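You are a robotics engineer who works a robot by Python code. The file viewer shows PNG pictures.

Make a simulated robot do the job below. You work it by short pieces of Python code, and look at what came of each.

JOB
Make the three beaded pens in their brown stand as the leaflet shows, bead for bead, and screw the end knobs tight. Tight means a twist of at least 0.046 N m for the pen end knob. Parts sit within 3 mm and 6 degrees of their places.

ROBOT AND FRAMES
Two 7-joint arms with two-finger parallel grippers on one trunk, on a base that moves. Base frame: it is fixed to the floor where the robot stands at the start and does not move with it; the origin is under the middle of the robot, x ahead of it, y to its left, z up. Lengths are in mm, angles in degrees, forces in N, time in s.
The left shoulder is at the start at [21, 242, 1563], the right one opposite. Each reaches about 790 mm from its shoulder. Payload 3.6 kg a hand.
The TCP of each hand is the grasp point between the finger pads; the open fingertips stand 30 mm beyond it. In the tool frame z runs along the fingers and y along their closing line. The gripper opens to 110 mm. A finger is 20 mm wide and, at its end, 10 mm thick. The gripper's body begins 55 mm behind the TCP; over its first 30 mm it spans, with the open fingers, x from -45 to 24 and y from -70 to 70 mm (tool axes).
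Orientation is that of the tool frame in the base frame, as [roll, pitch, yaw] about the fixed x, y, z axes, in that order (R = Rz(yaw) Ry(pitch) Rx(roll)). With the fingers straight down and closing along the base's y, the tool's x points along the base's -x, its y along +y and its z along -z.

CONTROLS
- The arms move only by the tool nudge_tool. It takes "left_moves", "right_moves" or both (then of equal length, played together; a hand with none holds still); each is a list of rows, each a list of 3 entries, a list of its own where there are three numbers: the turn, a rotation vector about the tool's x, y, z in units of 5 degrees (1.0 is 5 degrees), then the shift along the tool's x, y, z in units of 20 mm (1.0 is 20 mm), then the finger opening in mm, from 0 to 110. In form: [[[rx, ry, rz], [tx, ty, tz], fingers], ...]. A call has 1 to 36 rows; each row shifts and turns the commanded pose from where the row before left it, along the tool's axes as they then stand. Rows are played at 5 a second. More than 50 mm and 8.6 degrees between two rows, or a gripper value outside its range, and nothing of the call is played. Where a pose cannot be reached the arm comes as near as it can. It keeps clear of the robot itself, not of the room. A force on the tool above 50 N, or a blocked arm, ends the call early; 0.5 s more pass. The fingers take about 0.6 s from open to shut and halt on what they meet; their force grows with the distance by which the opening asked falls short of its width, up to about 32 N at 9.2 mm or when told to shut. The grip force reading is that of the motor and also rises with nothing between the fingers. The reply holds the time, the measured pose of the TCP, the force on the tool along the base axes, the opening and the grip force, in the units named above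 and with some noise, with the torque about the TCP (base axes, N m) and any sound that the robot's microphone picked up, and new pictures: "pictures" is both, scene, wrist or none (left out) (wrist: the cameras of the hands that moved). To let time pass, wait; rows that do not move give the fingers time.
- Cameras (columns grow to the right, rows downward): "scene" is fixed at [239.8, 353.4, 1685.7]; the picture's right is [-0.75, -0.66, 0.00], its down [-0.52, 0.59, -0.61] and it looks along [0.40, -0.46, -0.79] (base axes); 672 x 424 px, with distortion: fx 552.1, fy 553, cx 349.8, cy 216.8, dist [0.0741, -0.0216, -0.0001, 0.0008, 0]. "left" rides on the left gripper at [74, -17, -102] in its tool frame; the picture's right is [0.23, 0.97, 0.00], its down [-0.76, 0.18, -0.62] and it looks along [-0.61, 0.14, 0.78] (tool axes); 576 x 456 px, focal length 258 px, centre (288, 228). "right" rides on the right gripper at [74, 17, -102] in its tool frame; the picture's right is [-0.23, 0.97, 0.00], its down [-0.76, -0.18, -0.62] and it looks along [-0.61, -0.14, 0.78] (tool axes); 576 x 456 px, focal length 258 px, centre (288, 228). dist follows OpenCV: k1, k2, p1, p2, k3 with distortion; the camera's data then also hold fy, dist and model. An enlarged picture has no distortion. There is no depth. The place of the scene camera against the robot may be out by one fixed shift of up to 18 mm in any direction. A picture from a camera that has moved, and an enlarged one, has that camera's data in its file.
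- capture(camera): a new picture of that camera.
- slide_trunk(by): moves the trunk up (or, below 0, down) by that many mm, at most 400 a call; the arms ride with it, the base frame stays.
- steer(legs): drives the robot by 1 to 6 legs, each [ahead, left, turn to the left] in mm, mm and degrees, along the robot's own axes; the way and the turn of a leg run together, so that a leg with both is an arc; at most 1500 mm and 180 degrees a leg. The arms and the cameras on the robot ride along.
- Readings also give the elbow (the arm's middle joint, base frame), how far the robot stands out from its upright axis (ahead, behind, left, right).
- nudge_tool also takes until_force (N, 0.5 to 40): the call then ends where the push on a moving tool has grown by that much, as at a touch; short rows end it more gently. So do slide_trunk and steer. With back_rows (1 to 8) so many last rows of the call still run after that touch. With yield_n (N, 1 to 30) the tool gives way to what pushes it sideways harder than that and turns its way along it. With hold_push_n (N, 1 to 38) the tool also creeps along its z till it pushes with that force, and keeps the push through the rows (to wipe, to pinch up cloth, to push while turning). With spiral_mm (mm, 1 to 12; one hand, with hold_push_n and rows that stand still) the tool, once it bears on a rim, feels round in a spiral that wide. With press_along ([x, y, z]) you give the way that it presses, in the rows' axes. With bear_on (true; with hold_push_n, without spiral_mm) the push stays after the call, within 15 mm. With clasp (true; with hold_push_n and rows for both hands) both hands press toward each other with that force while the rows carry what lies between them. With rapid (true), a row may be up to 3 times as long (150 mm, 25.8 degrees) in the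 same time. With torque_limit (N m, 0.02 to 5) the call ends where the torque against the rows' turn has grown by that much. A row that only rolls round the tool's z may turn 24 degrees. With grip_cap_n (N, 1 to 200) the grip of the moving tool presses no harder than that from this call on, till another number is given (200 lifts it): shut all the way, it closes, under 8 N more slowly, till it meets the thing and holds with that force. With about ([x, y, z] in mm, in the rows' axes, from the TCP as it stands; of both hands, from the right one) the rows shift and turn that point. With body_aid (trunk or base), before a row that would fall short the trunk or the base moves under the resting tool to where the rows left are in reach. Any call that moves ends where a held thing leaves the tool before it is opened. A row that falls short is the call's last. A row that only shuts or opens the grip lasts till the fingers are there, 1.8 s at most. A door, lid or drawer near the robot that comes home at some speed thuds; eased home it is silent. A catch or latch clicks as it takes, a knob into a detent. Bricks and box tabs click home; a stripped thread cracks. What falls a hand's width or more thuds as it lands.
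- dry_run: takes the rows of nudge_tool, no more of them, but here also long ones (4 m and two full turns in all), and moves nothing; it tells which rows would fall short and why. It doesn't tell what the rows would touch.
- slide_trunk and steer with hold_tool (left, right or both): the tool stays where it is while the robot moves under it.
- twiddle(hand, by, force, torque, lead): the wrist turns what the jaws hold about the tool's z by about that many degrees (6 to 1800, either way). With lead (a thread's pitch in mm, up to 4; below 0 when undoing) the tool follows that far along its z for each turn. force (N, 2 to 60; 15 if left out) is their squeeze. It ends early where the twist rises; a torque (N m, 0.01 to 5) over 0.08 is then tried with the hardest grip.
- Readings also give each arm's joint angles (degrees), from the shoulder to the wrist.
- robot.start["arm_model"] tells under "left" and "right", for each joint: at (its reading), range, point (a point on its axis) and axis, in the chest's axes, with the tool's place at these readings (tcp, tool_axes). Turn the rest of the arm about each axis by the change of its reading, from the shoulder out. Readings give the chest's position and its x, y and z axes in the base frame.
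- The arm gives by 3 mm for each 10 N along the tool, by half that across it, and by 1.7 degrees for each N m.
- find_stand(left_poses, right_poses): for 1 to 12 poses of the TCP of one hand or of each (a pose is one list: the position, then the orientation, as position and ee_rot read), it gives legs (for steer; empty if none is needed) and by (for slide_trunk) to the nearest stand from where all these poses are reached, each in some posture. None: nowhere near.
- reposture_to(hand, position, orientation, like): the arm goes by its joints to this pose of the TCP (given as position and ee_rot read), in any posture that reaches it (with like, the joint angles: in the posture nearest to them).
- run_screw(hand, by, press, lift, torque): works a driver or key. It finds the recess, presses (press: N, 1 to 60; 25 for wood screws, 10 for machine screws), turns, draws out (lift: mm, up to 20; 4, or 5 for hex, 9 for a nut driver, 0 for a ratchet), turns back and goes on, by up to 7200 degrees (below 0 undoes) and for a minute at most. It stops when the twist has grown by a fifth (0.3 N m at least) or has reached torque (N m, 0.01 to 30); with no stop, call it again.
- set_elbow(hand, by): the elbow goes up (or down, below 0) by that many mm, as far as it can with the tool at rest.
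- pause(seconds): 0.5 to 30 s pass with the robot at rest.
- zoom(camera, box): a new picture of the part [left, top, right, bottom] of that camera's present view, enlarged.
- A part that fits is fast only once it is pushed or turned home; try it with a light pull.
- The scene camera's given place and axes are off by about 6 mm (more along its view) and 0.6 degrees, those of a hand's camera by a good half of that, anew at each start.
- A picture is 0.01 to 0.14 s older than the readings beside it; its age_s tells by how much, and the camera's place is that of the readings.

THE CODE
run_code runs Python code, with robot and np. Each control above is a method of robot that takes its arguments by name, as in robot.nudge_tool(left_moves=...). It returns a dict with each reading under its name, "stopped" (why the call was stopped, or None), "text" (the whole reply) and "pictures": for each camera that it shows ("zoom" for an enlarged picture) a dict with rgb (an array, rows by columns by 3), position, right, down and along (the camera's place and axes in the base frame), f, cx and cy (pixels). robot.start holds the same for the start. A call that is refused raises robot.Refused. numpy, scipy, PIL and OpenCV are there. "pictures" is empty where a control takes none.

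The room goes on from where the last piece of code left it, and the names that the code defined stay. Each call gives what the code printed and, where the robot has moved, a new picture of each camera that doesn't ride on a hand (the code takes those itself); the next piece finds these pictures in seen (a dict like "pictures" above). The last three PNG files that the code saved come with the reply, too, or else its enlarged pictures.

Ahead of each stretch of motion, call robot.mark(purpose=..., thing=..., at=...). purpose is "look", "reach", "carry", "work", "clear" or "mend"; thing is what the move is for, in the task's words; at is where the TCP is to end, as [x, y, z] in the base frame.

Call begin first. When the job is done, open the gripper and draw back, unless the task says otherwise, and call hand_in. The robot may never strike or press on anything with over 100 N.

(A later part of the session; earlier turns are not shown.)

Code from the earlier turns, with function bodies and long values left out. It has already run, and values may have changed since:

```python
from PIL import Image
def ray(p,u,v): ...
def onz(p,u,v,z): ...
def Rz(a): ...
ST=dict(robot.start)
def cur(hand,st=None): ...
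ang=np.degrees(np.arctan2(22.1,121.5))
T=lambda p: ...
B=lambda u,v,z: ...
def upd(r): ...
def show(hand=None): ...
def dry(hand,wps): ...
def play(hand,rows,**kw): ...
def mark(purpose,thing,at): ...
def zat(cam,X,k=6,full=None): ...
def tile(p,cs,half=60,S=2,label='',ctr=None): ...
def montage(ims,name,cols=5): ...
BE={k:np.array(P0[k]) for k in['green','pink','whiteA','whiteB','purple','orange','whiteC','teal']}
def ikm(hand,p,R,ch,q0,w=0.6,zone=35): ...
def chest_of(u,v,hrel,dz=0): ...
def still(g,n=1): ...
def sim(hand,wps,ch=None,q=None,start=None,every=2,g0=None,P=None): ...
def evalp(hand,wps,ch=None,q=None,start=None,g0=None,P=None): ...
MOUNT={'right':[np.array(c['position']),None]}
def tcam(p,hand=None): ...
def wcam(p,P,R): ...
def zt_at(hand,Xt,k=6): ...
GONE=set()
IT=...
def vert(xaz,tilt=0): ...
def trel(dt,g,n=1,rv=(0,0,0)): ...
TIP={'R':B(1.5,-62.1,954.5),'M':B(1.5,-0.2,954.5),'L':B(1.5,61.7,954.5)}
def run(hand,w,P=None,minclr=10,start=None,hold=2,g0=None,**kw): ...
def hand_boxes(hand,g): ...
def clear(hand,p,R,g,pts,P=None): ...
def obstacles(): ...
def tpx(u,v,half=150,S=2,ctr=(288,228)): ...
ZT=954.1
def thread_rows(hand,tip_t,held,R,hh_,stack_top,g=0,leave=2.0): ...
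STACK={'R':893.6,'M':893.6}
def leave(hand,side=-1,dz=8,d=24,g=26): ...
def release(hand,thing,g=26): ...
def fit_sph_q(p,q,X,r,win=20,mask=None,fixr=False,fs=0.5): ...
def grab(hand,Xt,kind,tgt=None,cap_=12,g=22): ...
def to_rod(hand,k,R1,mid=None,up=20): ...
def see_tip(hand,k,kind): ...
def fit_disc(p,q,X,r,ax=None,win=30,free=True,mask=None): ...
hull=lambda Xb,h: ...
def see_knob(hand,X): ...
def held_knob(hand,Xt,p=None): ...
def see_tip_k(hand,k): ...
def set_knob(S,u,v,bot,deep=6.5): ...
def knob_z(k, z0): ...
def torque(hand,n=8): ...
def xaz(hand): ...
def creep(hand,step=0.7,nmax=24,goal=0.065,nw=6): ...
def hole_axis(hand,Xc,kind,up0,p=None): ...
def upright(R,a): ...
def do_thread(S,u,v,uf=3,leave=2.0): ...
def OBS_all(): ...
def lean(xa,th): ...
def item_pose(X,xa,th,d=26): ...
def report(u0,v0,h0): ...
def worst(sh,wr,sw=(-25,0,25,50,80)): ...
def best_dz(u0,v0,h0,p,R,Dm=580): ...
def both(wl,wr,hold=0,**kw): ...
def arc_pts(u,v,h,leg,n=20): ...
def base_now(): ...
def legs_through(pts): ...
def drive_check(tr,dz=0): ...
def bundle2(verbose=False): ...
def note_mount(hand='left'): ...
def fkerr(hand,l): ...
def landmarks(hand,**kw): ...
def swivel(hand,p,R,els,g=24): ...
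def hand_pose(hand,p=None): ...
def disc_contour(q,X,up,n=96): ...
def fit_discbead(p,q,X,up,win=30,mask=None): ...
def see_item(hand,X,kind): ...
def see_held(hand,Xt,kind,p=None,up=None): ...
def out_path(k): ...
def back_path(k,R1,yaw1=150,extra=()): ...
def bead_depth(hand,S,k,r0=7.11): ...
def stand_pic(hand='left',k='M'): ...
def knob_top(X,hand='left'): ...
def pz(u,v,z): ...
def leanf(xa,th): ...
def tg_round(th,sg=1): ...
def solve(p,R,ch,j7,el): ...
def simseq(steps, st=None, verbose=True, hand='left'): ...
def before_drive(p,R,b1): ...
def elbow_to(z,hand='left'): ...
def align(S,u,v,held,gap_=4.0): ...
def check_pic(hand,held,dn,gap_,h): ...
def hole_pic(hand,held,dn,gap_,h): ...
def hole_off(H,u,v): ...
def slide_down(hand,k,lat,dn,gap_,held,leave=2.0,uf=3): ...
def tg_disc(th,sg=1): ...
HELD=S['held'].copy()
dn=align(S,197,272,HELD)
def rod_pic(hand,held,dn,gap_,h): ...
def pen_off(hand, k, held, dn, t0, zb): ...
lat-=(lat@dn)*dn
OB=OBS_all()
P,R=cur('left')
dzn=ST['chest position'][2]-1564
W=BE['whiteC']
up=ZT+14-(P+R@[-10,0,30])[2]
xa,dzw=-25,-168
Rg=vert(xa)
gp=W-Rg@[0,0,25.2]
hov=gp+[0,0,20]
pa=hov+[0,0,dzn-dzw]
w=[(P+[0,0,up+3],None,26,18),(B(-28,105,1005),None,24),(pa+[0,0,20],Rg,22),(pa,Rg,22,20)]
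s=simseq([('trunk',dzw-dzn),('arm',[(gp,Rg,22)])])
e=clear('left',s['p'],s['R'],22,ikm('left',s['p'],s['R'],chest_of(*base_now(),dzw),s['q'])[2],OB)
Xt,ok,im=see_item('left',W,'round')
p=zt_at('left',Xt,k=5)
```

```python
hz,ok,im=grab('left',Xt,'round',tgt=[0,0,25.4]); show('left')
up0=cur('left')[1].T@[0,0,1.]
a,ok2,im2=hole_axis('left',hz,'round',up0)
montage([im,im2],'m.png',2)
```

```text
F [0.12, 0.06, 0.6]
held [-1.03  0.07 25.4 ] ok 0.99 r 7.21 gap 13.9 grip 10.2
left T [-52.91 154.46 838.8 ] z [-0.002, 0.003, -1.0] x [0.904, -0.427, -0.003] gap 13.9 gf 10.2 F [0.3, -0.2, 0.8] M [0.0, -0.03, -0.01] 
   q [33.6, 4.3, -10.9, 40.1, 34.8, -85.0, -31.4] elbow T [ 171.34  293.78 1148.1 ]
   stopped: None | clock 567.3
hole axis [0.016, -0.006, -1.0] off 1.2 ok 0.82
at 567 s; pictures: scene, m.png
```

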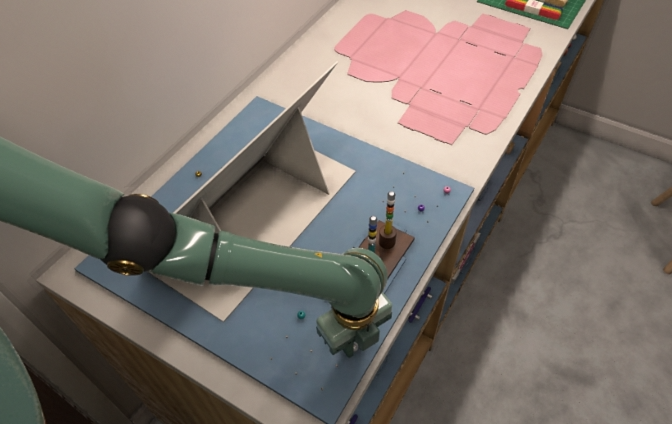

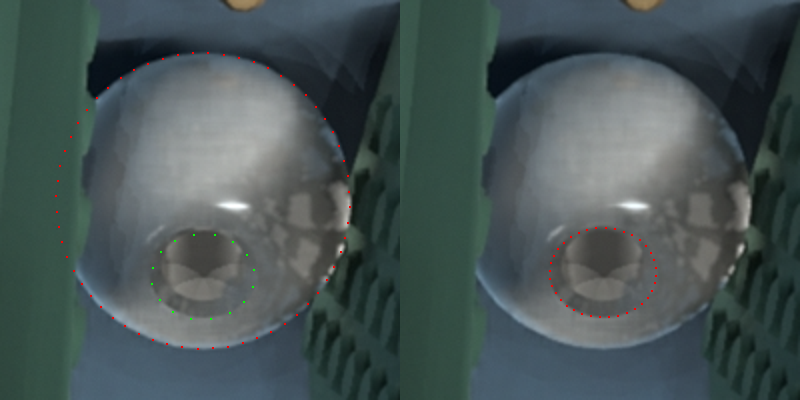

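```python
print([T(a) for a in hand_pose('left')[2]])
C=MOUNT['left'][0]; HELD=C+(hz-C)*(24.7-C[2])/(25.4-C[2]); print(HELD)
P,R=cur('left'); dzn=ST['chest position'][2]-1564; dzl=-115; R1=R
hv=TIP['L']+[0,0,21]-R1@HELD
w2=[(B(-44,138,962),None,0),(B(-16,90,1004),None,0),(hv+[0,0,2],None,0,20),(hv,None,0,5)]
simseq([('trunk',dzl-dzn),('arm',w2)])
mark('carry','white bead onto the pink pen',hv); GONE.add('whiteC')
r=upd(robot.slide_trunk(by=float(dzl-dzn))); show('left')
assert r['stopped'] is None and ST['left_finger_gap']>12
r=run('left',w2,minclr=12,hold=3,g0=14); show('left')
S=see_tip('left','L','round'); montage(S['ims'],'m.png',2)
```

```text
[array([-52.91, 154.46, 838.8 ]), array([-52.81, 155.19, 840.45]), array([-51.51, 151.86, 839.92])]
[-0.61 -0.03 24.7 ]
trunk n 2 clr 54@0 63@0 marg 27 err 0 j4min 34 | T[-53, 154, 890] dz-115 q[35, 4, -12, 34, 34, -81, -33] el[166, 291, 1211]
arm   n 9 clr 16@7 65@3 marg 27 err 0 j4min 34 | T[3, 62, 1000] dz-115 q[31, 13, 1, 61, 48, -114, -30] el[216, 259, 1203]
left T [-52.91 155.58 890.9 ] z [-0.002, 0.001, -1.0] x [0.903, -0.429, -0.002] gap 13.9 gf 9.8 F [-0.4, -1.1, -0.1] M [-0.01, 0.03, 0.0] 
   q [34.0, 2.9, -7.7, 38.1, 31.3, -84.1, -32.9] elbow T [ 168.77  298.11 1205.7 ]
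   stopped: None | clock 568.5
(8, 'every row is in reach') {'n': 8, 'clr': [15, 64], 'margin': 26, 'err': np.float64(0.0), 'dq': 10, 'elb_z': 1189, 'elb_u': 209, 'q': array([  31.,   11.,    5.,   63.,   45., -115.,  -31.])}
left T [  3.75  61.42 998.7 ] z [-0.002, 0.003, -1.0] x [0.904, -0.427, -0.003] gap 13.9 gf 9.7 F [-0.5, -0.4, -0.1] M [-0.01, 0.02, -0.01] 
   q [31.2, 10.5, 6.2, 62.4, 44.4, -115.2, -31.9] elbow T [ 210.54  265.1  1199.3 ]
   stopped: None | clock 571.2
held [-0.58  0.01 24.7 ] ok 0.97 r 7.1 gap 13.9 grip 9.7
tip expected in tool [-1.68 -0.94 45.18] z [998.7, 1000.5, 998.8]
at 571 s; pictures: scene, m.png
```

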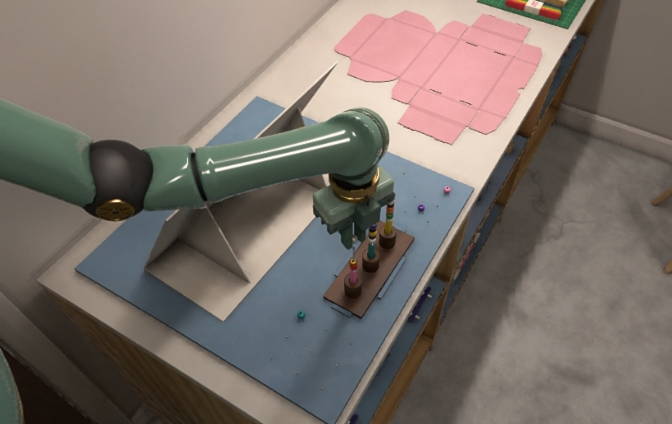

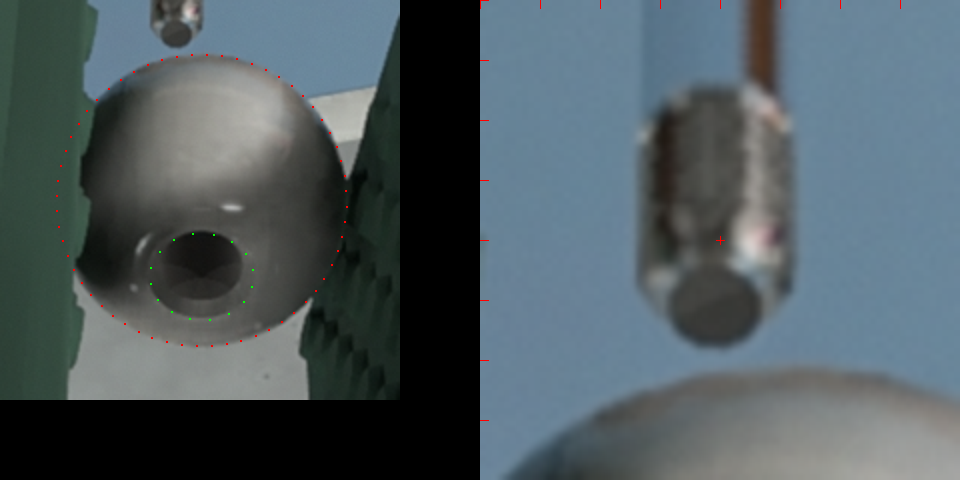

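```python
def ref_off(hand,Xtip,dn,zb=900.1):
    # offsets of socket and a round bead from the vertical through Xtip (tool frame)
    res=[]; ax=np.linalg.svd(dn[None])[2][[1,2,0]].T
    X=Xtip+dn*(ZT-854); p=zt_at(hand,X,k=5); q=tcam(p)
    x,c,ok=fit_disc(p,q,X,15.5,ax=ax,win=20,free=False); o,d=ray(q,x[0],x[1]); t=((X-o)@dn)/(d@dn); res.append(o+t*d-X); ok1=ok
    X=Xtip+dn*(ZT-zb); p=zt_at(hand,X,k=6); q=tcam(p)
    x,c,ok=fit_sph_q(p,q,X,7.11,win=20,fixr=True,mask=lambda c:((c-c.mean(0))[:,1]<10)*1.0); o,d=ray(q,x[0],x[1]); t=((X-o)@dn)/(d@dn); res.append(o+t*d-X)
    print('socket',res[0].round(2),round(ok1,2),'bead',res[1].round(2),round(ok,2)); return np.array(res)
def tip_tool(S,u,v):
    uv=tpx(u,v,40,6,S['ctr']); q=wcam(S['p'],S['P'],S['R']); return S['R'].T@(onz(q,*uv,ZT)-S['P'])
HELD=S['held'].copy(); dn=S['R'].T@[0,0,-1.]
r0=ref_off('left',tip_tool(S,235,306),dn)
dn=align(S,235,306,HELD); show('left')
r1=ref_off('left',HELD+dn*10.7,dn); print('change',(r1-r0).round(2))
rod_pic('left',HELD,dn,4,6.7).save('m.png')
```

```text
socket [ 0.66 -0.1  -0.  ] 0.85 bead [-0.2   0.14  0.  ] 0.97
tip [  1.34  63.19 954.1 ] lateral [-2.48 -0.89  0.01] gap 13.8
left T [  2.41  61.87 989.8 ] z [-0.007, 0.001, -1.0] x [0.905, -0.426, -0.007] gap 13.9 gf 9.6 F [0.2, -0.7, -0.8] M [-0.02, -0.01, -0.02] 
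   q [31.2, 10.7, 5.2, 60.6, 43.5, -112.2, -32.9] elbow T [ 210.54  265.1  1199.3 ]
   stopped: None | clock 572.7
socket [ 1.29 -1.98  0.  ] 0.74 bead [-3.5  -1.27  0.02] 0.76
change [[ 0.64 -1.88  0.  ]
 [-3.31 -1.41  0.02]]
at 573 s; pictures: scene, m.png
```

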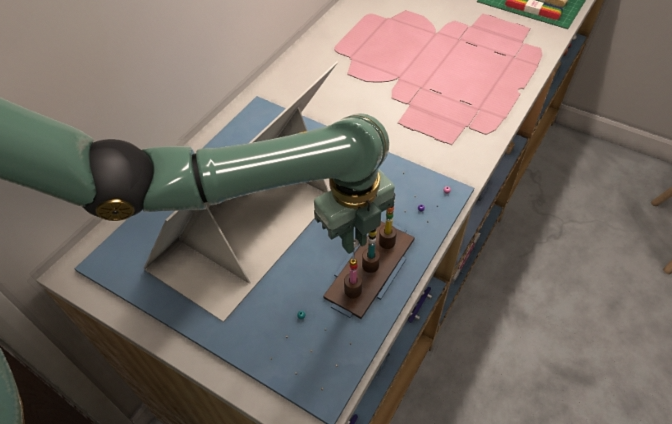

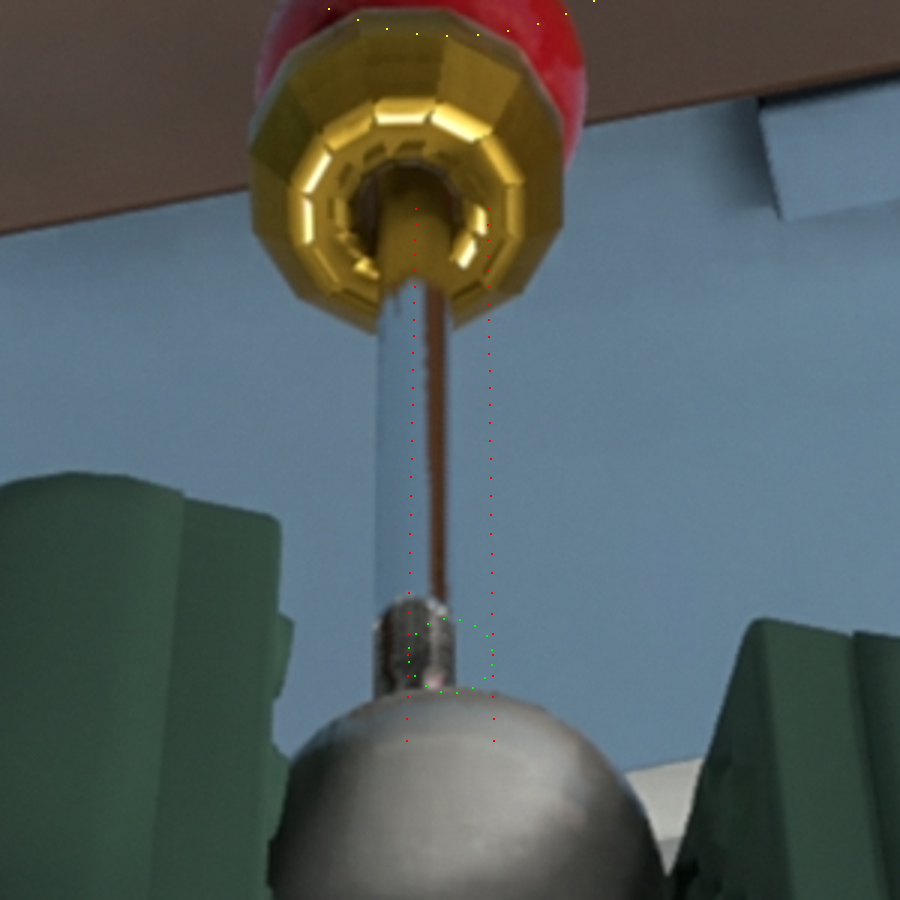

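```python
lat=np.array([0.7,-1.48,0]); lat-=(lat@dn)*dn
mark('carry','white bead onto the pink pen',cur('left')[0]-[0,0,42])
ok,im=slide_down('left','L',lat,dn,4,HELD); show('left'); im.save('m.png')
```

```text
lat [ 0.7  -1.48  0.  ] total 41.9 went 41.4 F [0.5, -0.1, -0.6] gap 13.9
left T [  2.76  64.34 948.6 ] z [-0.004, -0.0, -1.0] x [0.904, -0.427, -0.003] gap 13.9 gf 9.8 F [0.5, -0.1, -0.6] M [0.02, -0.02, -0.01] 
   q [31.9, 11.6, 1.5, 51.2, 40.0, -99.8, -37.6] elbow T [ 208.55  262.01 1202.1 ]
   stopped: None | clock 575.7
at 576 s; pictures: scene, m.png
```

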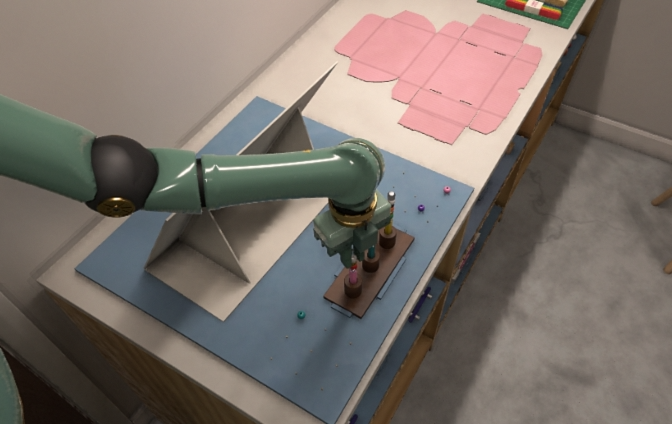

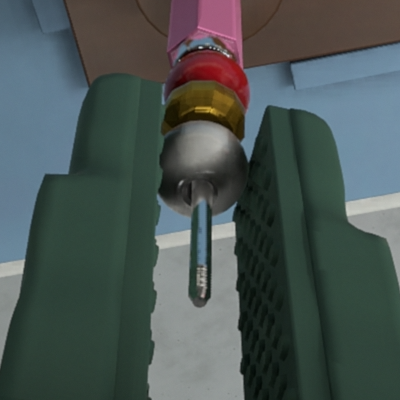

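```python
release('left','white bead'); STACK['L']+=13.0; OB=OBS_all(); OBA=obstacles()
P,R=cur('left'); dzn=ST['chest position'][2]-1564; G3=IT['gold3']; print(T(G3),dzn,T(IT['knob3']))
up=ZT+16-(P+R@[0,0,30])[2]; print(up)
for az,th,dzg in [(102,12,dzn),(102,15,dzn),(102,12,-140)]:
    Rg=leanf(az,th); gp=G3-Rg@tg_disc(th,-1); hov=gp+[0,0,16]
    w=[(P+[0,0,up],None,26,18),(B(50,25,1085),None,24),(B(160,-50,1145),Rg,22),(B(280,-90,1140),Rg,22),(B(390,-70,1020),Rg,22),(hov+[0,0,40]+Rz(ang)@[-5,-8,0],Rg,22),(hov+[0,0,8],Rg,22,14),(hov,Rg,22,6)]
    print(az,th,dzg); simseq(([('trunk',dzg-dzn)] if dzg!=dzn else [])+[('arm',w),('arm',[(gp,Rg,22)])])
Rg=leanf(102,12); gp=G3-Rg@tg_disc(12,-1); hov=gp+[0,0,16]
w=[(P+[0,0,up],None,26,18),(B(50,25,1085),None,24),(B(160,-50,1145),Rg,22),(B(280,-90,1140),Rg,22),(B(390,-70,1020),Rg,22),(hov+[0,0,40]+Rz(ang)@[-5,-8,0],Rg,22),(hov+[0,0,8],Rg,22,14),(hov,Rg,22,6)]
sim('left',w+[(gp,Rg,22)],P=OB,every=1); print(dry('left',w+[(gp-[0,0,3],Rg,22)]))
```

```text
[424.98 -14.88 812.7 ] -115.29999999999995 [384.2 -48.  815.7]
50.999771537410766
102 12 -115.29999999999995
arm   n29 clr 5@0 5@21 marg 18 err 0 j4min 47 | T[425, -15, 857] dz-115 q[-6, 33, 29, 47, 47, -61, -142] el[429, 271, 1193]
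arm   n 2 clr 35@0 24@0 marg 26 err 0 j4min 39 | T[425, -15, 841] dz-115 q[-2, 33, 27, 39, 47, -56, -146] el[416, 259, 1195]
102 15 -115.29999999999995
arm   n29 clr 5@0 -2@21 marg 19 err 0 j4min 49 | T[425, -14, 858] dz-115 q[-9, 32, 29, 51, 45, -58, -140] el[436, 282, 1190]
arm   n 2 clr 36@0 20@0 marg 29 err 0 j4min 43 | T[425, -14, 842] dz-115 q[-5, 32, 27, 43, 44, -53, -143] el[424, 272, 1191]
102 12 -140
trunk n 2 clr 5@0 37@1 marg 35 err 0 j4min 49 | T[2, 64, 924] dz-140 q[33, 12, 1, 49, 40, -98, -38] el[206, 260, 1182]
arm   n30 clr 5@0 28@24 marg 10 err 0 j4min 49 | T[425, -15, 857] dz-140 q[-6, 28, 41, 56, 42, -71, -142] el[424, 290, 1156]
arm   n 2 clr 35@0 31@0 marg 27 err 0 j4min 50 | T[425, -15, 841] dz-140 q[-4, 29, 39, 50, 41, -67, -145] el[418, 282, 1158]
0 [  2.  64. 949.] q [ 32.  12.   1.  50.  40. -99. -38.] err 0.0 elb [ 206.  260. 1204.] wr [   3.   64. 1139.] clr (5, 56)
1 [  2.  64. 954.] q [  32.   12.    2.   52.   40. -101.  -37.] err 0.0 elb [ 207.  261. 1203.] wr [   3.   64. 1144.] clr (5, 56)
2 [  2.  64. 967.] q [  31.   11.    3.   55.   41. -105.  -36.] err 0.0 elb [ 209.  263. 1201.] wr [   3.   64. 1157.] clr (10, 58)
3 [  3.  64. 985.] q [  31.   11.    5.   60.   43. -111.  -33.] err 0.0 elb [ 209.  266. 1199.] wr [   4.   64. 1175.] clr (11, 61)
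4 [   9.   59. 1008.] q [  31.   10.    7.   65.   45. -118.  -31.] err 0.0 elb [ 210.  267. 1197.] wr [  10.   59. 1198.] clr (25, 64)
5 [  25.   46. 1039.] q [  31.   11.   12.   71.   49. -127.  -29.] err 0.0 elb [ 212.  265. 1198.] wr [  25.   46. 1229.] clr (54, 69)
6 [  44.   31. 1070.] q [  32.   11.   16.   75.   52. -137.  -29.] err 0.0 elb [ 211.  260. 1202.] wr [  44.   31. 1260.] clr (84, 74)
7 [  61.   18. 1089.] q [  32.   12.   18.   77.   55. -143.  -32.] err 0.0 elb [ 214.  254. 1204.] wr [  59.   21. 1279.] clr (106, 75)
8 [  77.    6. 1100.] q [  32.   14.   18.   79.   58. -145.  -38.] err 0.0 elb [ 225.  246. 1205.] wr [  73.   15. 1290.] clr (95, 75)
9 [  93.   -5. 1109.] q [  30.   17.   17.   81.   60. -146.  -45.] err 0.0 elb [ 238.  238. 1206.] wr [  86.   10. 1298.] clr (80, 77)
10 [ 109.  -15. 1117.] q [  29.   20.   16.   82.   63. -147.  -52.] err 0.0 elb [ 254.  229. 1208.] wr [ 101.    4. 1306.] clr (64, 82)
11 [ 125.  -26. 1126.] q [  28.   24.   15.   84.   66. -146.  -59.] err 0.0 elb [ 273.  220. 1211.] wr [ 116.   -1. 1314.] clr (51, 91)
12 [ 141.  -37. 1135.] q [  26.   28.   14.   85.   69. -144.  -67.] err 0.0 elb [ 292.  211. 1215.] wr [ 132.   -5. 1322.] clr (44, 105)
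13 [ 162.  -49. 1141.] q [  24.   32.   15.   86.   70. -142.  -74.] err 0.0 elb [ 314.  203. 1220.] wr [ 154.  -12. 1328.] clr (39, 121)
14 [ 196.  -62. 1143.] q [  20.   36.   18.   87.   72. -139.  -81.] err 0.0 elb [ 339.  200. 1224.] wr [ 187.  -23. 1329.] clr (40, 117)
15 [ 236.  -75. 1142.] q [  16.   39.   22.   86.   72. -135.  -87.] err 0.0 elb [ 365.  198. 1229.] wr [ 228.  -37. 1328.] clr (43, 91)
16 [ 275.  -85. 1133.] q [  12.   41.   27.   84.   71. -130.  -94.] err 0.0 elb [ 387.  202. 1231.] wr [ 267.  -46. 1319.] clr (66, 69)
17 [ 308.  -85. 1109.] q [   6.   41.   31.   83.   68. -123. -101.] err 0.0 elb [ 408.  214. 1227.] wr [ 300.  -46. 1295.] clr (83, 48)
18 [ 337.  -80. 1077.] q [   0.   40.   34.   81.   65. -114. -108.] err 0.0 elb [ 425.  229. 1221.] wr [ 329.  -41. 1263.] clr (92, 31)
19 [ 366.  -74. 1045.] q [  -4.   39.   36.   78.   62. -106. -115.] err 0.0 elb [ 439.  243. 1216.] wr [ 358.  -35. 1231.] clr (94, 17)
20 [ 388.  -65. 1010.] q [  -8.   38.   37.   74.   59.  -97. -121.] err 0.0 elb [ 447.  255. 1212.] wr [ 380.  -26. 1195.] clr (72, 9)
21 [402. -51. 971.] q [ -10.   36.   36.   70.   55.  -89. -126.] err 0.0 elb [ 450.  267. 1205.] wr [ 394.  -13. 1157.] clr (58, 6)
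22 [412. -37. 932.] q [ -10.   34.   35.   65.   52.  -80. -131.] err 0.0 elb [ 449.  276. 1199.] wr [ 403.    2. 1118.] clr (48, 8)
23 [419. -25. 901.] q [ -10.   33.   33.   60.   50.  -73. -135.] err 0.0 elb [ 444.  280. 1195.] wr [ 411.   13. 1087.] clr (41, 12)
24 [422. -19. 882.] q [  -9.   32.   32.   55.   49.  -68. -138.] err 0.0 elb [ 440.  279. 1193.] wr [ 414.   19. 1068.] clr (38, 17)
25 [424. -17. 870.] q [  -8.   32.   31.   52.   48.  -65. -140.] err 0.0 elb [ 435.  277. 1193.] wr [ 416.   22. 1056.] clr (36, 20)
26 [425. -15. 858.] q [  -6.   33.   30.   47.   47.  -61. -142.] err 0.0 elb [ 428.  272. 1193.] wr [ 417.   23. 1044.] clr (35, 24)
27 [425. -15. 846.] q [  -3.   33.   29.   42.   47.  -58. -145.] err 0.0 elb [ 420.  264. 1194.] wr [ 417.   23. 1032.] clr (35, 30)
28 [425. -15. 841.] q [  -2.   33.   28.   39.   47.  -56. -147.] err 0.0 elb [ 416.  260. 1195.] wr [ 417.   23. 1027.] clr (35, 33)
(28, 'every row is in reach')
at 576 s; pictures: scene
```

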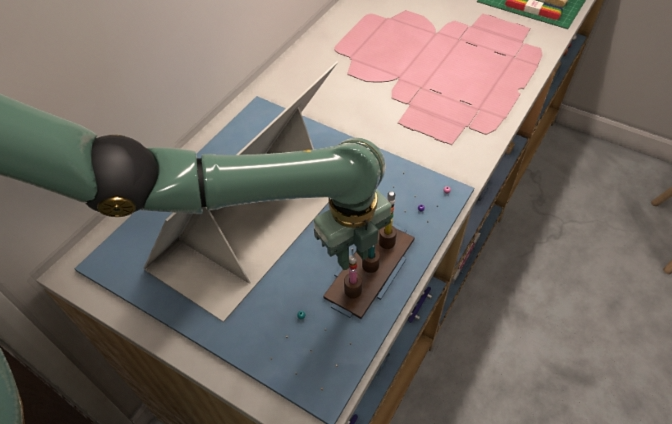

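```python
Rg=leanf(102,11); TG=np.array([-5.6,0,27.8]); gp=G3-Rg@TG; hov=gp+[0,0,16]
w=[(P+[0,0,up],None,26,18),(B(35,0,1075),None,24),(B(150,-120,1143),Rg,22),(B(265,-155,1138),Rg,22),(B(350,-125,1020),Rg,22),(B(400,-62,915),Rg,22),(hov+[0,0,14]+Rz(ang)@[-2,-4,0],Rg,22,30),(hov,Rg,22,8)]
sim('left',w+[(gp,Rg,22)],P=OB,every=1); print(dry('left',w+[(gp-[0,0,3],Rg,22)]))
```

```text
0 [  2.  64. 949.] q [ 32.  12.   1.  50.  40. -99. -38.] err 0.0 elb [ 206.  260. 1204.] wr [   3.   64. 1139.] clr (5, 56)
1 [  2.  64. 953.] q [  32.   12.    2.   52.   40. -101.  -37.] err 0.0 elb [ 207.  261. 1203.] wr [   3.   64. 1143.] clr (5, 56)
2 [  2.  64. 967.] q [  31.   11.    3.   55.   41. -105.  -36.] err 0.0 elb [ 208.  263. 1201.] wr [   3.   64. 1157.] clr (10, 58)
3 [  3.  64. 984.] q [  31.   11.    5.   60.   43. -110.  -33.] err 0.0 elb [ 209.  266. 1199.] wr [   3.   63. 1174.] clr (11, 61)
4 [   7.   56. 1006.] q [  31.   11.    7.   63.   45. -116.  -32.] err 0.0 elb [ 208.  264. 1200.] wr [   7.   56. 1196.] clr (22, 66)
5 [  17.   35. 1034.] q [  33.   12.   10.   65.   47. -123.  -31.] err 0.0 elb [ 207.  253. 1208.] wr [  18.   35. 1224.] clr (45, 77)
6 [  31.   10. 1061.] q [  36.   14.   12.   65.   50. -128.  -33.] err 0.0 elb [ 208.  238. 1219.] wr [  31.   11. 1252.] clr (73, 86)
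7 [  47.  -11. 1080.] q [  37.   17.   13.   65.   52. -130.  -38.] err 0.0 elb [ 213.  224. 1228.] wr [  45.   -8. 1270.] clr (96, 95)
8 [  63.  -29. 1092.] q [  38.   20.   12.   65.   54. -131.  -45.] err 0.0 elb [ 223.  212. 1234.] wr [  59.  -22. 1281.] clr (105, 101)
9 [  79.  -46. 1101.] q [  38.   23.   11.   64.   55. -131.  -53.] err 0.0 elb [ 235.  201. 1240.] wr [  73.  -34. 1291.] clr (89, 109)
10 [  96.  -64. 1111.] q [  38.   27.    9.   64.   57. -130.  -62.] err 0.0 elb [ 247.  190. 1246.] wr [  88.  -46. 1300.] clr (73, 117)
11 [ 113.  -81. 1121.] q [  38.   30.    8.   63.   58. -128.  -72.] err 0.0 elb [ 259.  180. 1254.] wr [ 104.  -58. 1309.] clr (58, 126)
12 [ 129.  -98. 1131.] q [  39.   33.    7.   63.   59. -126.  -81.] err 0.0 elb [ 272.  171. 1262.] wr [ 121.  -70. 1318.] clr (47, 134)
13 [ 150. -115. 1138.] q [  38.   37.    7.   62.   60. -123.  -91.] err 0.0 elb [ 287.  163. 1269.] wr [ 142.  -82. 1325.] clr (40, 134)
14 [ 182. -129. 1141.] q [  36.   40.    8.   61.   61. -121.  -97.] err 0.0 elb [ 307.  158. 1274.] wr [ 175.  -94. 1328.] clr (37, 134)
15 [ 222. -142. 1140.] q [  33.   44.   11.   60.   62. -118. -103.] err 0.0 elb [ 330.  155. 1279.] wr [ 215. -107. 1326.] clr (37, 126)
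16 [ 260. -149. 1130.] q [  29.   47.   14.   58.   63. -114. -108.] err 0.0 elb [ 352.  155. 1280.] wr [ 252. -114. 1317.] clr (55, 104)
17 [ 289. -146. 1104.] q [  23.   48.   16.   58.   63. -109. -112.] err 0.0 elb [ 372.  164. 1272.] wr [ 282. -111. 1291.] clr (67, 84)
18 [ 314. -138. 1070.] q [  17.   48.   19.   57.   62. -102. -117.] err 0.0 elb [ 389.  175. 1261.] wr [ 307. -102. 1256.] clr (71, 67)
19 [ 338. -127. 1035.] q [  11.   47.   21.   56.   60.  -95. -121.] err 0.0 elb [ 402.  187. 1252.] wr [ 330.  -92. 1222.] clr (74, 54)
20 [ 358. -112. 1000.] q [   6.   46.   22.   55.   59.  -88. -125.] err 0.0 elb [ 414.  201. 1242.] wr [ 351.  -77. 1187.] clr (74, 43)
21 [376. -93. 966.] q [   2.   44.   23.   54.   58.  -82. -128.] err 0.0 elb [ 423.  216. 1231.] wr [ 368.  -57. 1152.] clr (71, 33)
22 [391. -72. 933.] q [  -2.   41.   23.   52.   56.  -75. -131.] err 0.0 elb [ 430.  230. 1222.] wr [ 384.  -37. 1120.] clr (67, 26)
23 [405. -52. 907.] q [  -5.   40.   23.   51.   55.  -70. -134.] err 0.0 elb [ 436.  243. 1214.] wr [ 397.  -17. 1093.] clr (55, 20)
24 [415. -34. 886.] q [  -7.   38.   24.   51.   55.  -66. -136.] err 0.0 elb [ 440.  255. 1208.] wr [ 407.    1. 1073.] clr (45, 16)
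25 [422. -22. 871.] q [  -8.   37.   23.   50.   54.  -63. -137.] err 0.0 elb [ 442.  262. 1204.] wr [ 414.   14. 1058.] clr (38, 14)
26 [424. -17. 858.] q [  -7.   36.   23.   46.   53.  -60. -140.] err 0.0 elb [ 436.  261. 1202.] wr [ 417.   19. 1045.] clr (35, 17)
27 [425. -15. 846.] q [  -4.   36.   21.   41.   53.  -56. -143.] err 0.0 elb [ 426.  255. 1202.] wr [ 417.   20. 1033.] clr (35, 24)
28 [425. -15. 841.] q [  -3.   36.   21.   38.   53.  -55. -145.] err 0.0 elb [ 421.  252. 1202.] wr [ 417.   20. 1028.] clr (35, 27)
(28, 'every row is in reach')
at 576 s; pictures: scene
```

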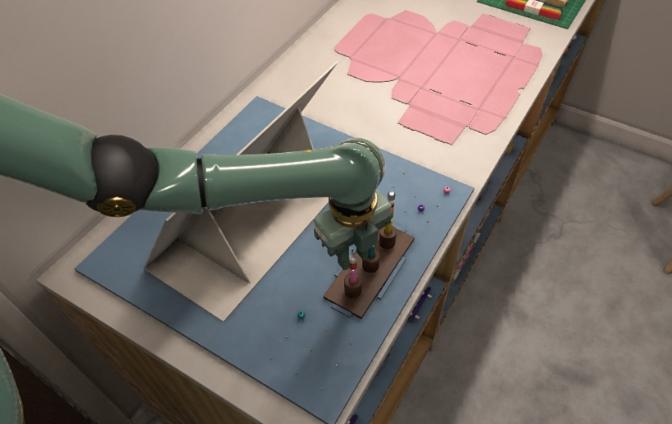

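```python
mark('reach','gold bead',gp)
r=run('left',w[:5],minclr=4,hold=0); show('left')
e=evalp('left',w[5:],P=OB); print(e)
if e['elb_u']>446:
    r=upd(robot.set_elbow(hand='left',by=-15)); show('left')
r=run('left',w[5:],minclr=10); show('left')
Xt,ok,im=see_item('left',G3,'disc'); im.save('m.png')
```

```text
(20, 'every row is in reach') {'n': 20, 'clr': [5, 51], 'margin': 33, 'err': np.float64(0.0), 'dq': 10, 'elb_z': 1199, 'elb_u': 405, 'q': array([  10.,   47.,   21.,   53.,   60.,  -91., -124.])}
left T [ 349.9  -125.44 1017.9 ] z [0.04, -0.185, -0.982] x [0.207, -0.96, 0.189] gap 22.7 gf 0.1 F [-0.5, 0.0, -0.1] M [0.0, -0.02, -0.06] 
   q [9.5, 48.1, 18.6, 53.3, 61.6, -89.7, -123.2] elbow T [ 408.61  190.05 1255.8 ]
   stopped: None | clock 580.7
{'n': 9, 'clr': [35, 11], 'margin': 33, 'err': np.float64(0.0), 'dq': 6, 'elb_z': 1205, 'elb_u': 446, 'q': array([  -7.,   37.,   20.,   46.,   55.,  -59., -139.])}
(9, 'every row is in reach') {'n': 9, 'clr': [35, 11], 'margin': 33, 'err': np.float64(0.0), 'dq': 6, 'elb_z': 1205, 'elb_u': 446, 'q': array([  -7.,   37.,   20.,   46.,   55.,  -59., -139.])}
left T [427.27 -12.46 857.3 ] z [0.042, -0.184, -0.982] x [0.207, -0.96, 0.189] gap 22.7 gf 0.0 F [0.6, -0.2, 0.2] M [0.04, 0.01, 0.01] 
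   q [-8.0, 36.8, 21.1, 46.7, 54.6, -59.1, -138.9] elbow T [ 441.74  262.69 1203.8 ]
   stopped: None | clock 582.9
item [425.48 -13.12 812.7 ] tool [-8.72  1.66 44.07] ok 1.0 z [857.3, 858.1, 857.8]
at 583 s; pictures: scene, m.png
```

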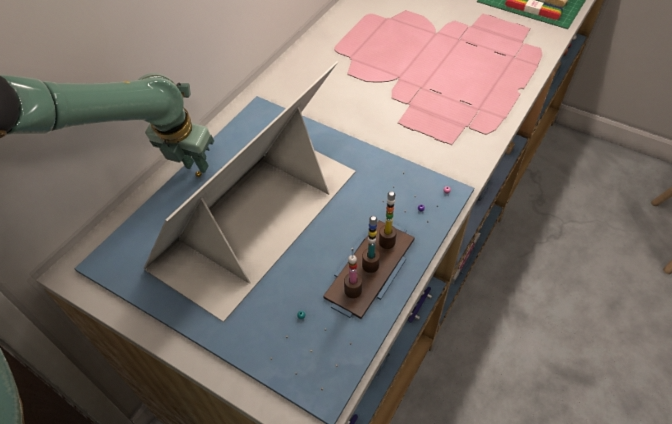

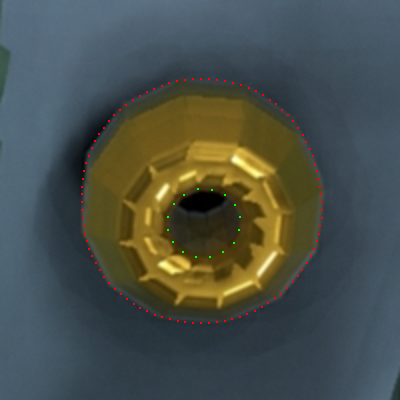

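```python
hz,ok,im=grab('left',Xt,'disc',tgt=TG); show('left'); print([T(a) for a in hand_pose('left')[2]])
ps=zat('scene',G3,6); ps2=zat('scene',B(1,0,925),5)
montage([im,Image.fromarray(ps2['rgb'])],'m.png',2)
```

```text
F [-0.11, 0.02, 0.43]
held [-5.78 -0.23 27.8 ] ok 0.99 gap 13.1 grip 9.8
left T [425.85 -13.53 842.9 ] z [0.038, -0.185, -0.982] x [0.199, -0.962, 0.189] gap 13.1 gf 9.8 F [0.1, 0.6, 1.7] M [-0.02, -0.02, -0.03] 
   q [-3.5, 36.7, 19.3, 38.8, 54.2, -54.6, -144.2] elbow T [ 426.8   253.21 1205.2 ]
   stopped: None | clock 585.3
[array([425.85, -13.53, 842.9 ]), array([425.27, -14.1 , 842.89]), array([426.2 , -14.81, 842.89])]
at 585 s; pictures: scene, m.png
```

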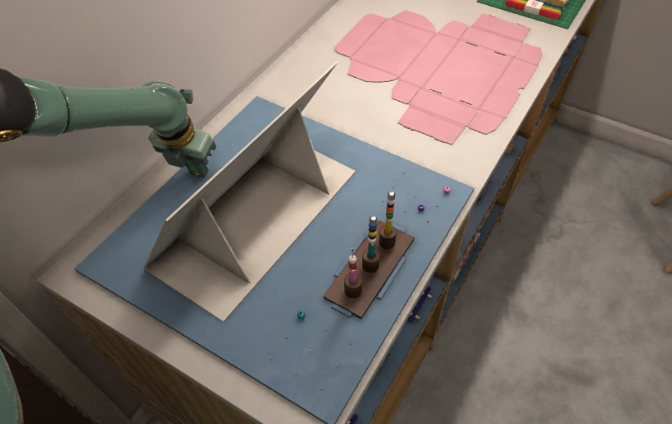

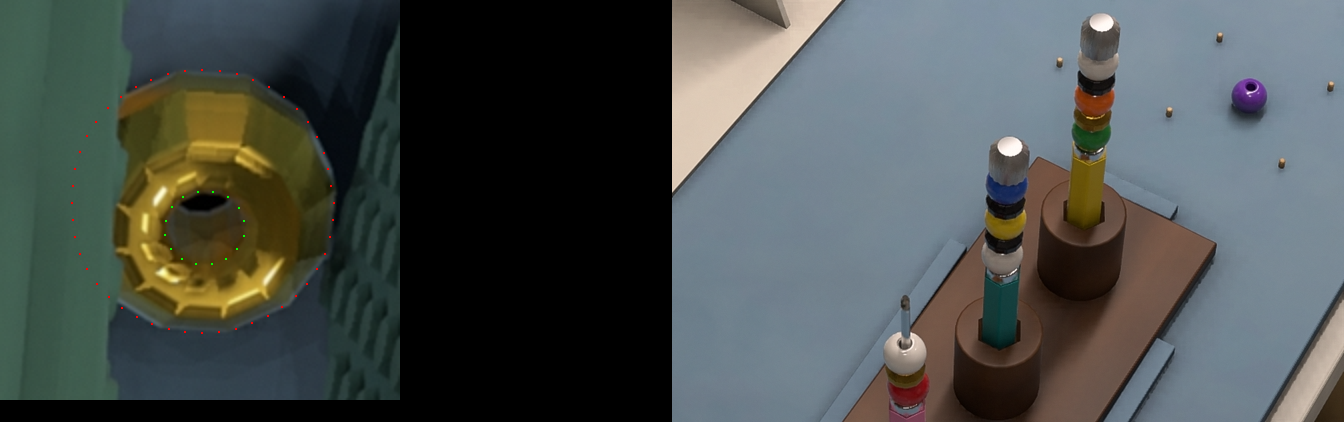

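```python
dn=cur('left')[1].T@[0,0,-1.]
r=play('left',still(17,2)+trel(1.4*dn,17,1)+still(17,1)+still(0,3),grip_cap_n=12); print(ST.get('left_mean force')); show('left'); print([T(a) for a in hand_pose('left')[2]])
hz,ok,im=see_held('left',TG+[0,0,0.2],'disc'); im.save('m.png')
```

```text
[-0.05, 0.14, 0.34]
left T [425.97 -14.57 840.9 ] z [0.04, -0.183, -0.982] x [0.199, -0.962, 0.187] gap 13.2 gf 9.5 F [0.1, 0.7, -0.1] M [-0.01, -0.08, -0.02] 
   q [-2.7, 36.8, 18.9, 37.5, 54.2, -54.2, -145.0] elbow T [ 422.33  250.97 1204.8 ]
   stopped: None | clock 587.8
[array([425.97, -14.57, 840.9 ]), array([425.28, -14.33, 841.12]), array([425.14, -16.14, 842.08])]
held [-7.26  0.12 28.  ] ok 0.99 gap 13.2 grip 9.5
at 588 s; pictures: scene, m.png
```

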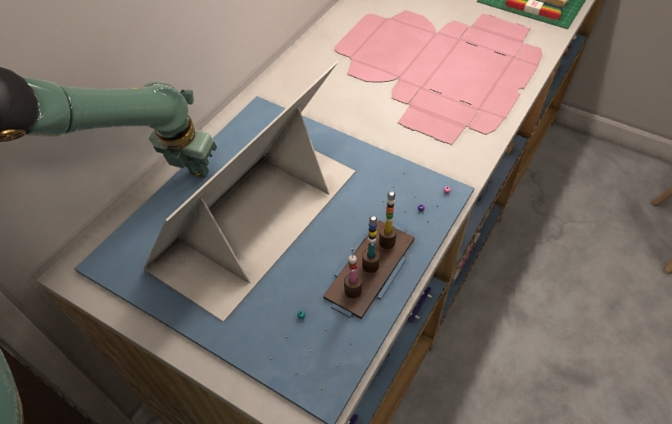

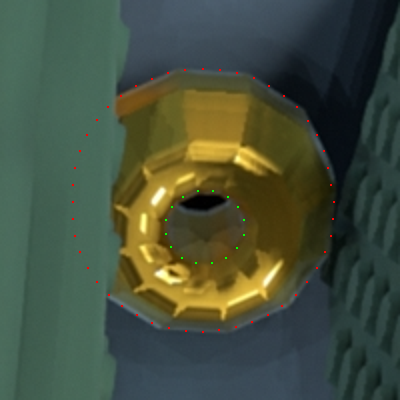

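```python
HELD=C+(hz-C)*(27.7-C[2])/(28-C[2]); print(HELD); P,R=cur('left')
R1=Rz(4)@R; hv=TIP['L']+[0,0,20]-R1@(HELD+[3.5,1.0,0])
w2=[(P+[0,0,14],None,0,12),(B(400,-65,915),None,0,35),(B(350,-125,1020),None,0),(B(265,-155,1141),None,0),(B(150,-110,1146),R1,0),(hv+Rz(ang)@[28,-32,55],R1,0),(hv+[0,0,3],R1,0,22),(hv,R1,0,5)]
mark('carry','gold bead onto the pink pen',hv); GONE.add('gold3')
r=run('left',w2,minclr=9,hold=3,g0=13); show('left')
S=see_tip('left','L','disc'); montage(S['ims'],'m.png',2)
```

```text
[-7.06  0.07 27.7 ]
(23, 'every row is in reach') {'n': 23, 'clr': [16, 19], 'margin': 27, 'err': np.float64(0.0), 'dq': 7, 'elb_z': 1196, 'elb_u': 436, 'q': array([  28.,   17.,  -11.,   69.,   46., -111.,  -69.])}
left T [   1.54   62.13 1002.  ] z [0.055, -0.176, -0.983] x [0.267, -0.946, 0.184] gap 13.2 gf 10.1 F [0.3, 0.4, -0.7] M [0.03, 0.0, -0.04] 
   q [28.6, 17.0, -11.1, 68.3, 46.0, -111.2, -69.5] elbow T [ 232.6   253.37 1195.9 ]
   stopped: None | clock 593.2
held [-7.12  0.07 27.7 ] ok 1.0 gap 13.2 grip 10.1
tip expected in tool [-9.29 -0.86 47.08] z [1002.0, 1002.5, 1001.3]
at 593 s; pictures: scene, m.png
```

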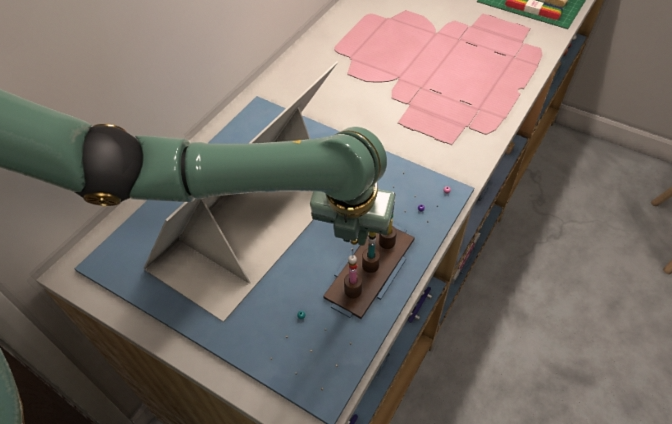

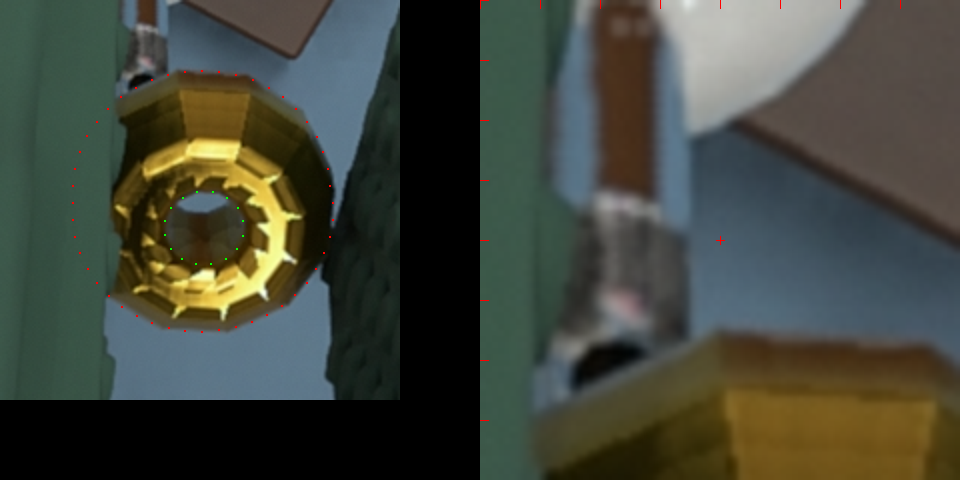

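```python
HELD=S['held'].copy(); dn=S['R'].T@[0,0,-1.]
Xt0=tip_tool(S,135,383)
def white_off(hand,Xtip,dn,zb):
    X=Xtip+dn*(ZT-zb); p=zt_at(hand,X,k=6); q=tcam(p)
    x,c,ok=fit_sph_q(p,q,X,7.15,win=25,fixr=True,mask=lambda c:(((c-c.mean(0))[:,0]>-10)&((c-c.mean(0))[:,1]<45))*1.0); o,d=ray(q,x[0],x[1]); t=((X-o)@dn)/(d@dn)
    print('bead',(o+t*d-X).round(2),round(ok,2)); return o+t*d-X,tile(p,[c[::2]],150,2,ctr=x[:2]+[0,30])
b0,i0=white_off('left',Xt0,dn,920.7)
dn=align(S,135,383,HELD); show('left')
b1,i1=white_off('left',HELD+dn*8,dn,920.7); print('change',(b1-b0).round(2))
montage([i0,i1],'n.png',2)
rod_pic('left',HELD,dn,4,4.0).save('m.png')
```

```text
bead [ 0.38 -0.11  0.07] 1.0
tip [  3.04  66.22 954.1 ] lateral [-1.75 -2.43 -0.31] gap 15.4
left T [  3.37  66.57 990.7 ] z [0.058, -0.184, -0.981] x [0.269, -0.944, 0.193] gap 13.2 gf 9.5 F [0.1, -0.4, 0.5] M [0.0, -0.03, 0.01] 
   q [27.8, 17.0, -12.2, 67.4, 44.6, -108.6, -69.8] elbow T [ 239.22  253.48 1194.4 ]
   stopped: None | clock 595.2
bead [1.12 0.93 0.2 ] 1.0
change [0.74 1.04 0.13]
at 595 s; pictures: scene, n.png, m.png
```

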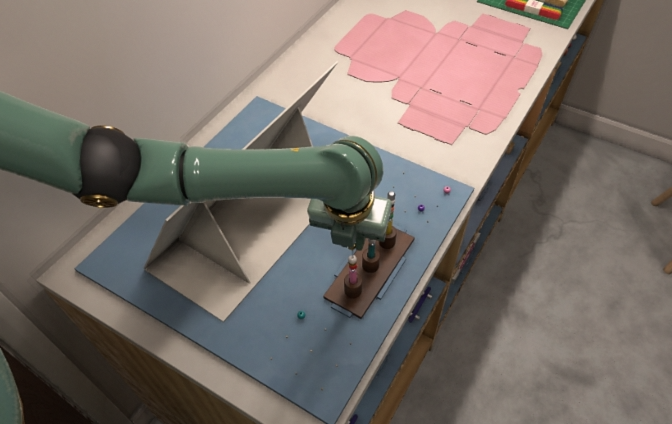

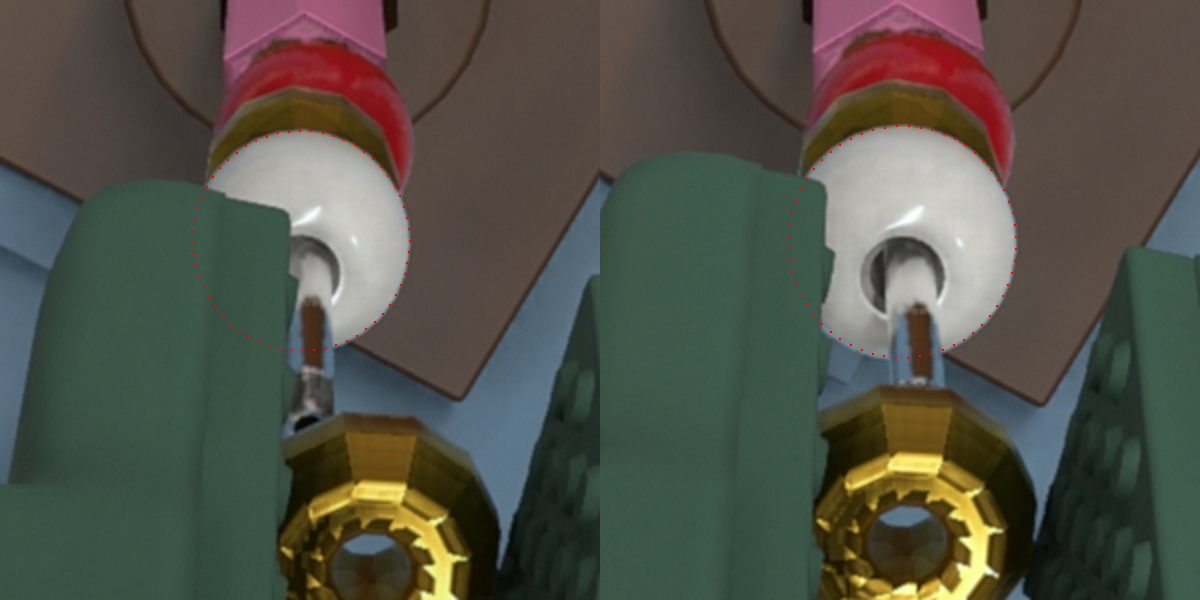

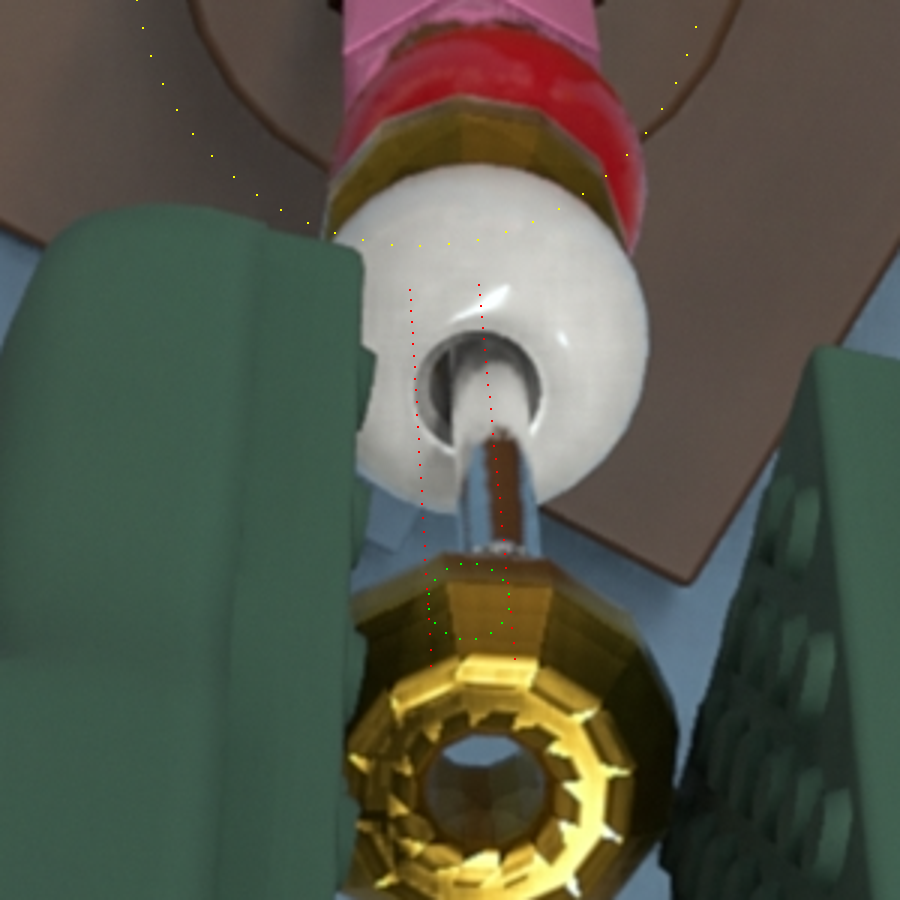

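```python
lat=np.array([0.72,1.07,0]); lat-=(lat@dn)*dn
mark('carry','gold bead onto the pink pen',cur('left')[0]-[0,0,29])
ok,im=slide_down('left','L',lat,dn,4,HELD); show('left'); im.save('m.png')
```

```text
lat [0.7  1.07 0.12] total 28.9 went 28.9 F [0.6, 0.7, -0.5] gap 13.2
left T [  3.17  64.37 961.5 ] z [0.056, -0.184, -0.981] x [0.269, -0.944, 0.193] gap 13.2 gf 9.8 F [0.6, 0.7, -0.5] M [0.0, -0.01, -0.01] 
   q [28.9, 16.9, -15.0, 60.4, 41.7, -99.9, -72.8] elbow T [ 234.08  253.71 1197.3 ]
   stopped: None | clock 597.8
at 598 s; pictures: scene, m.png
```

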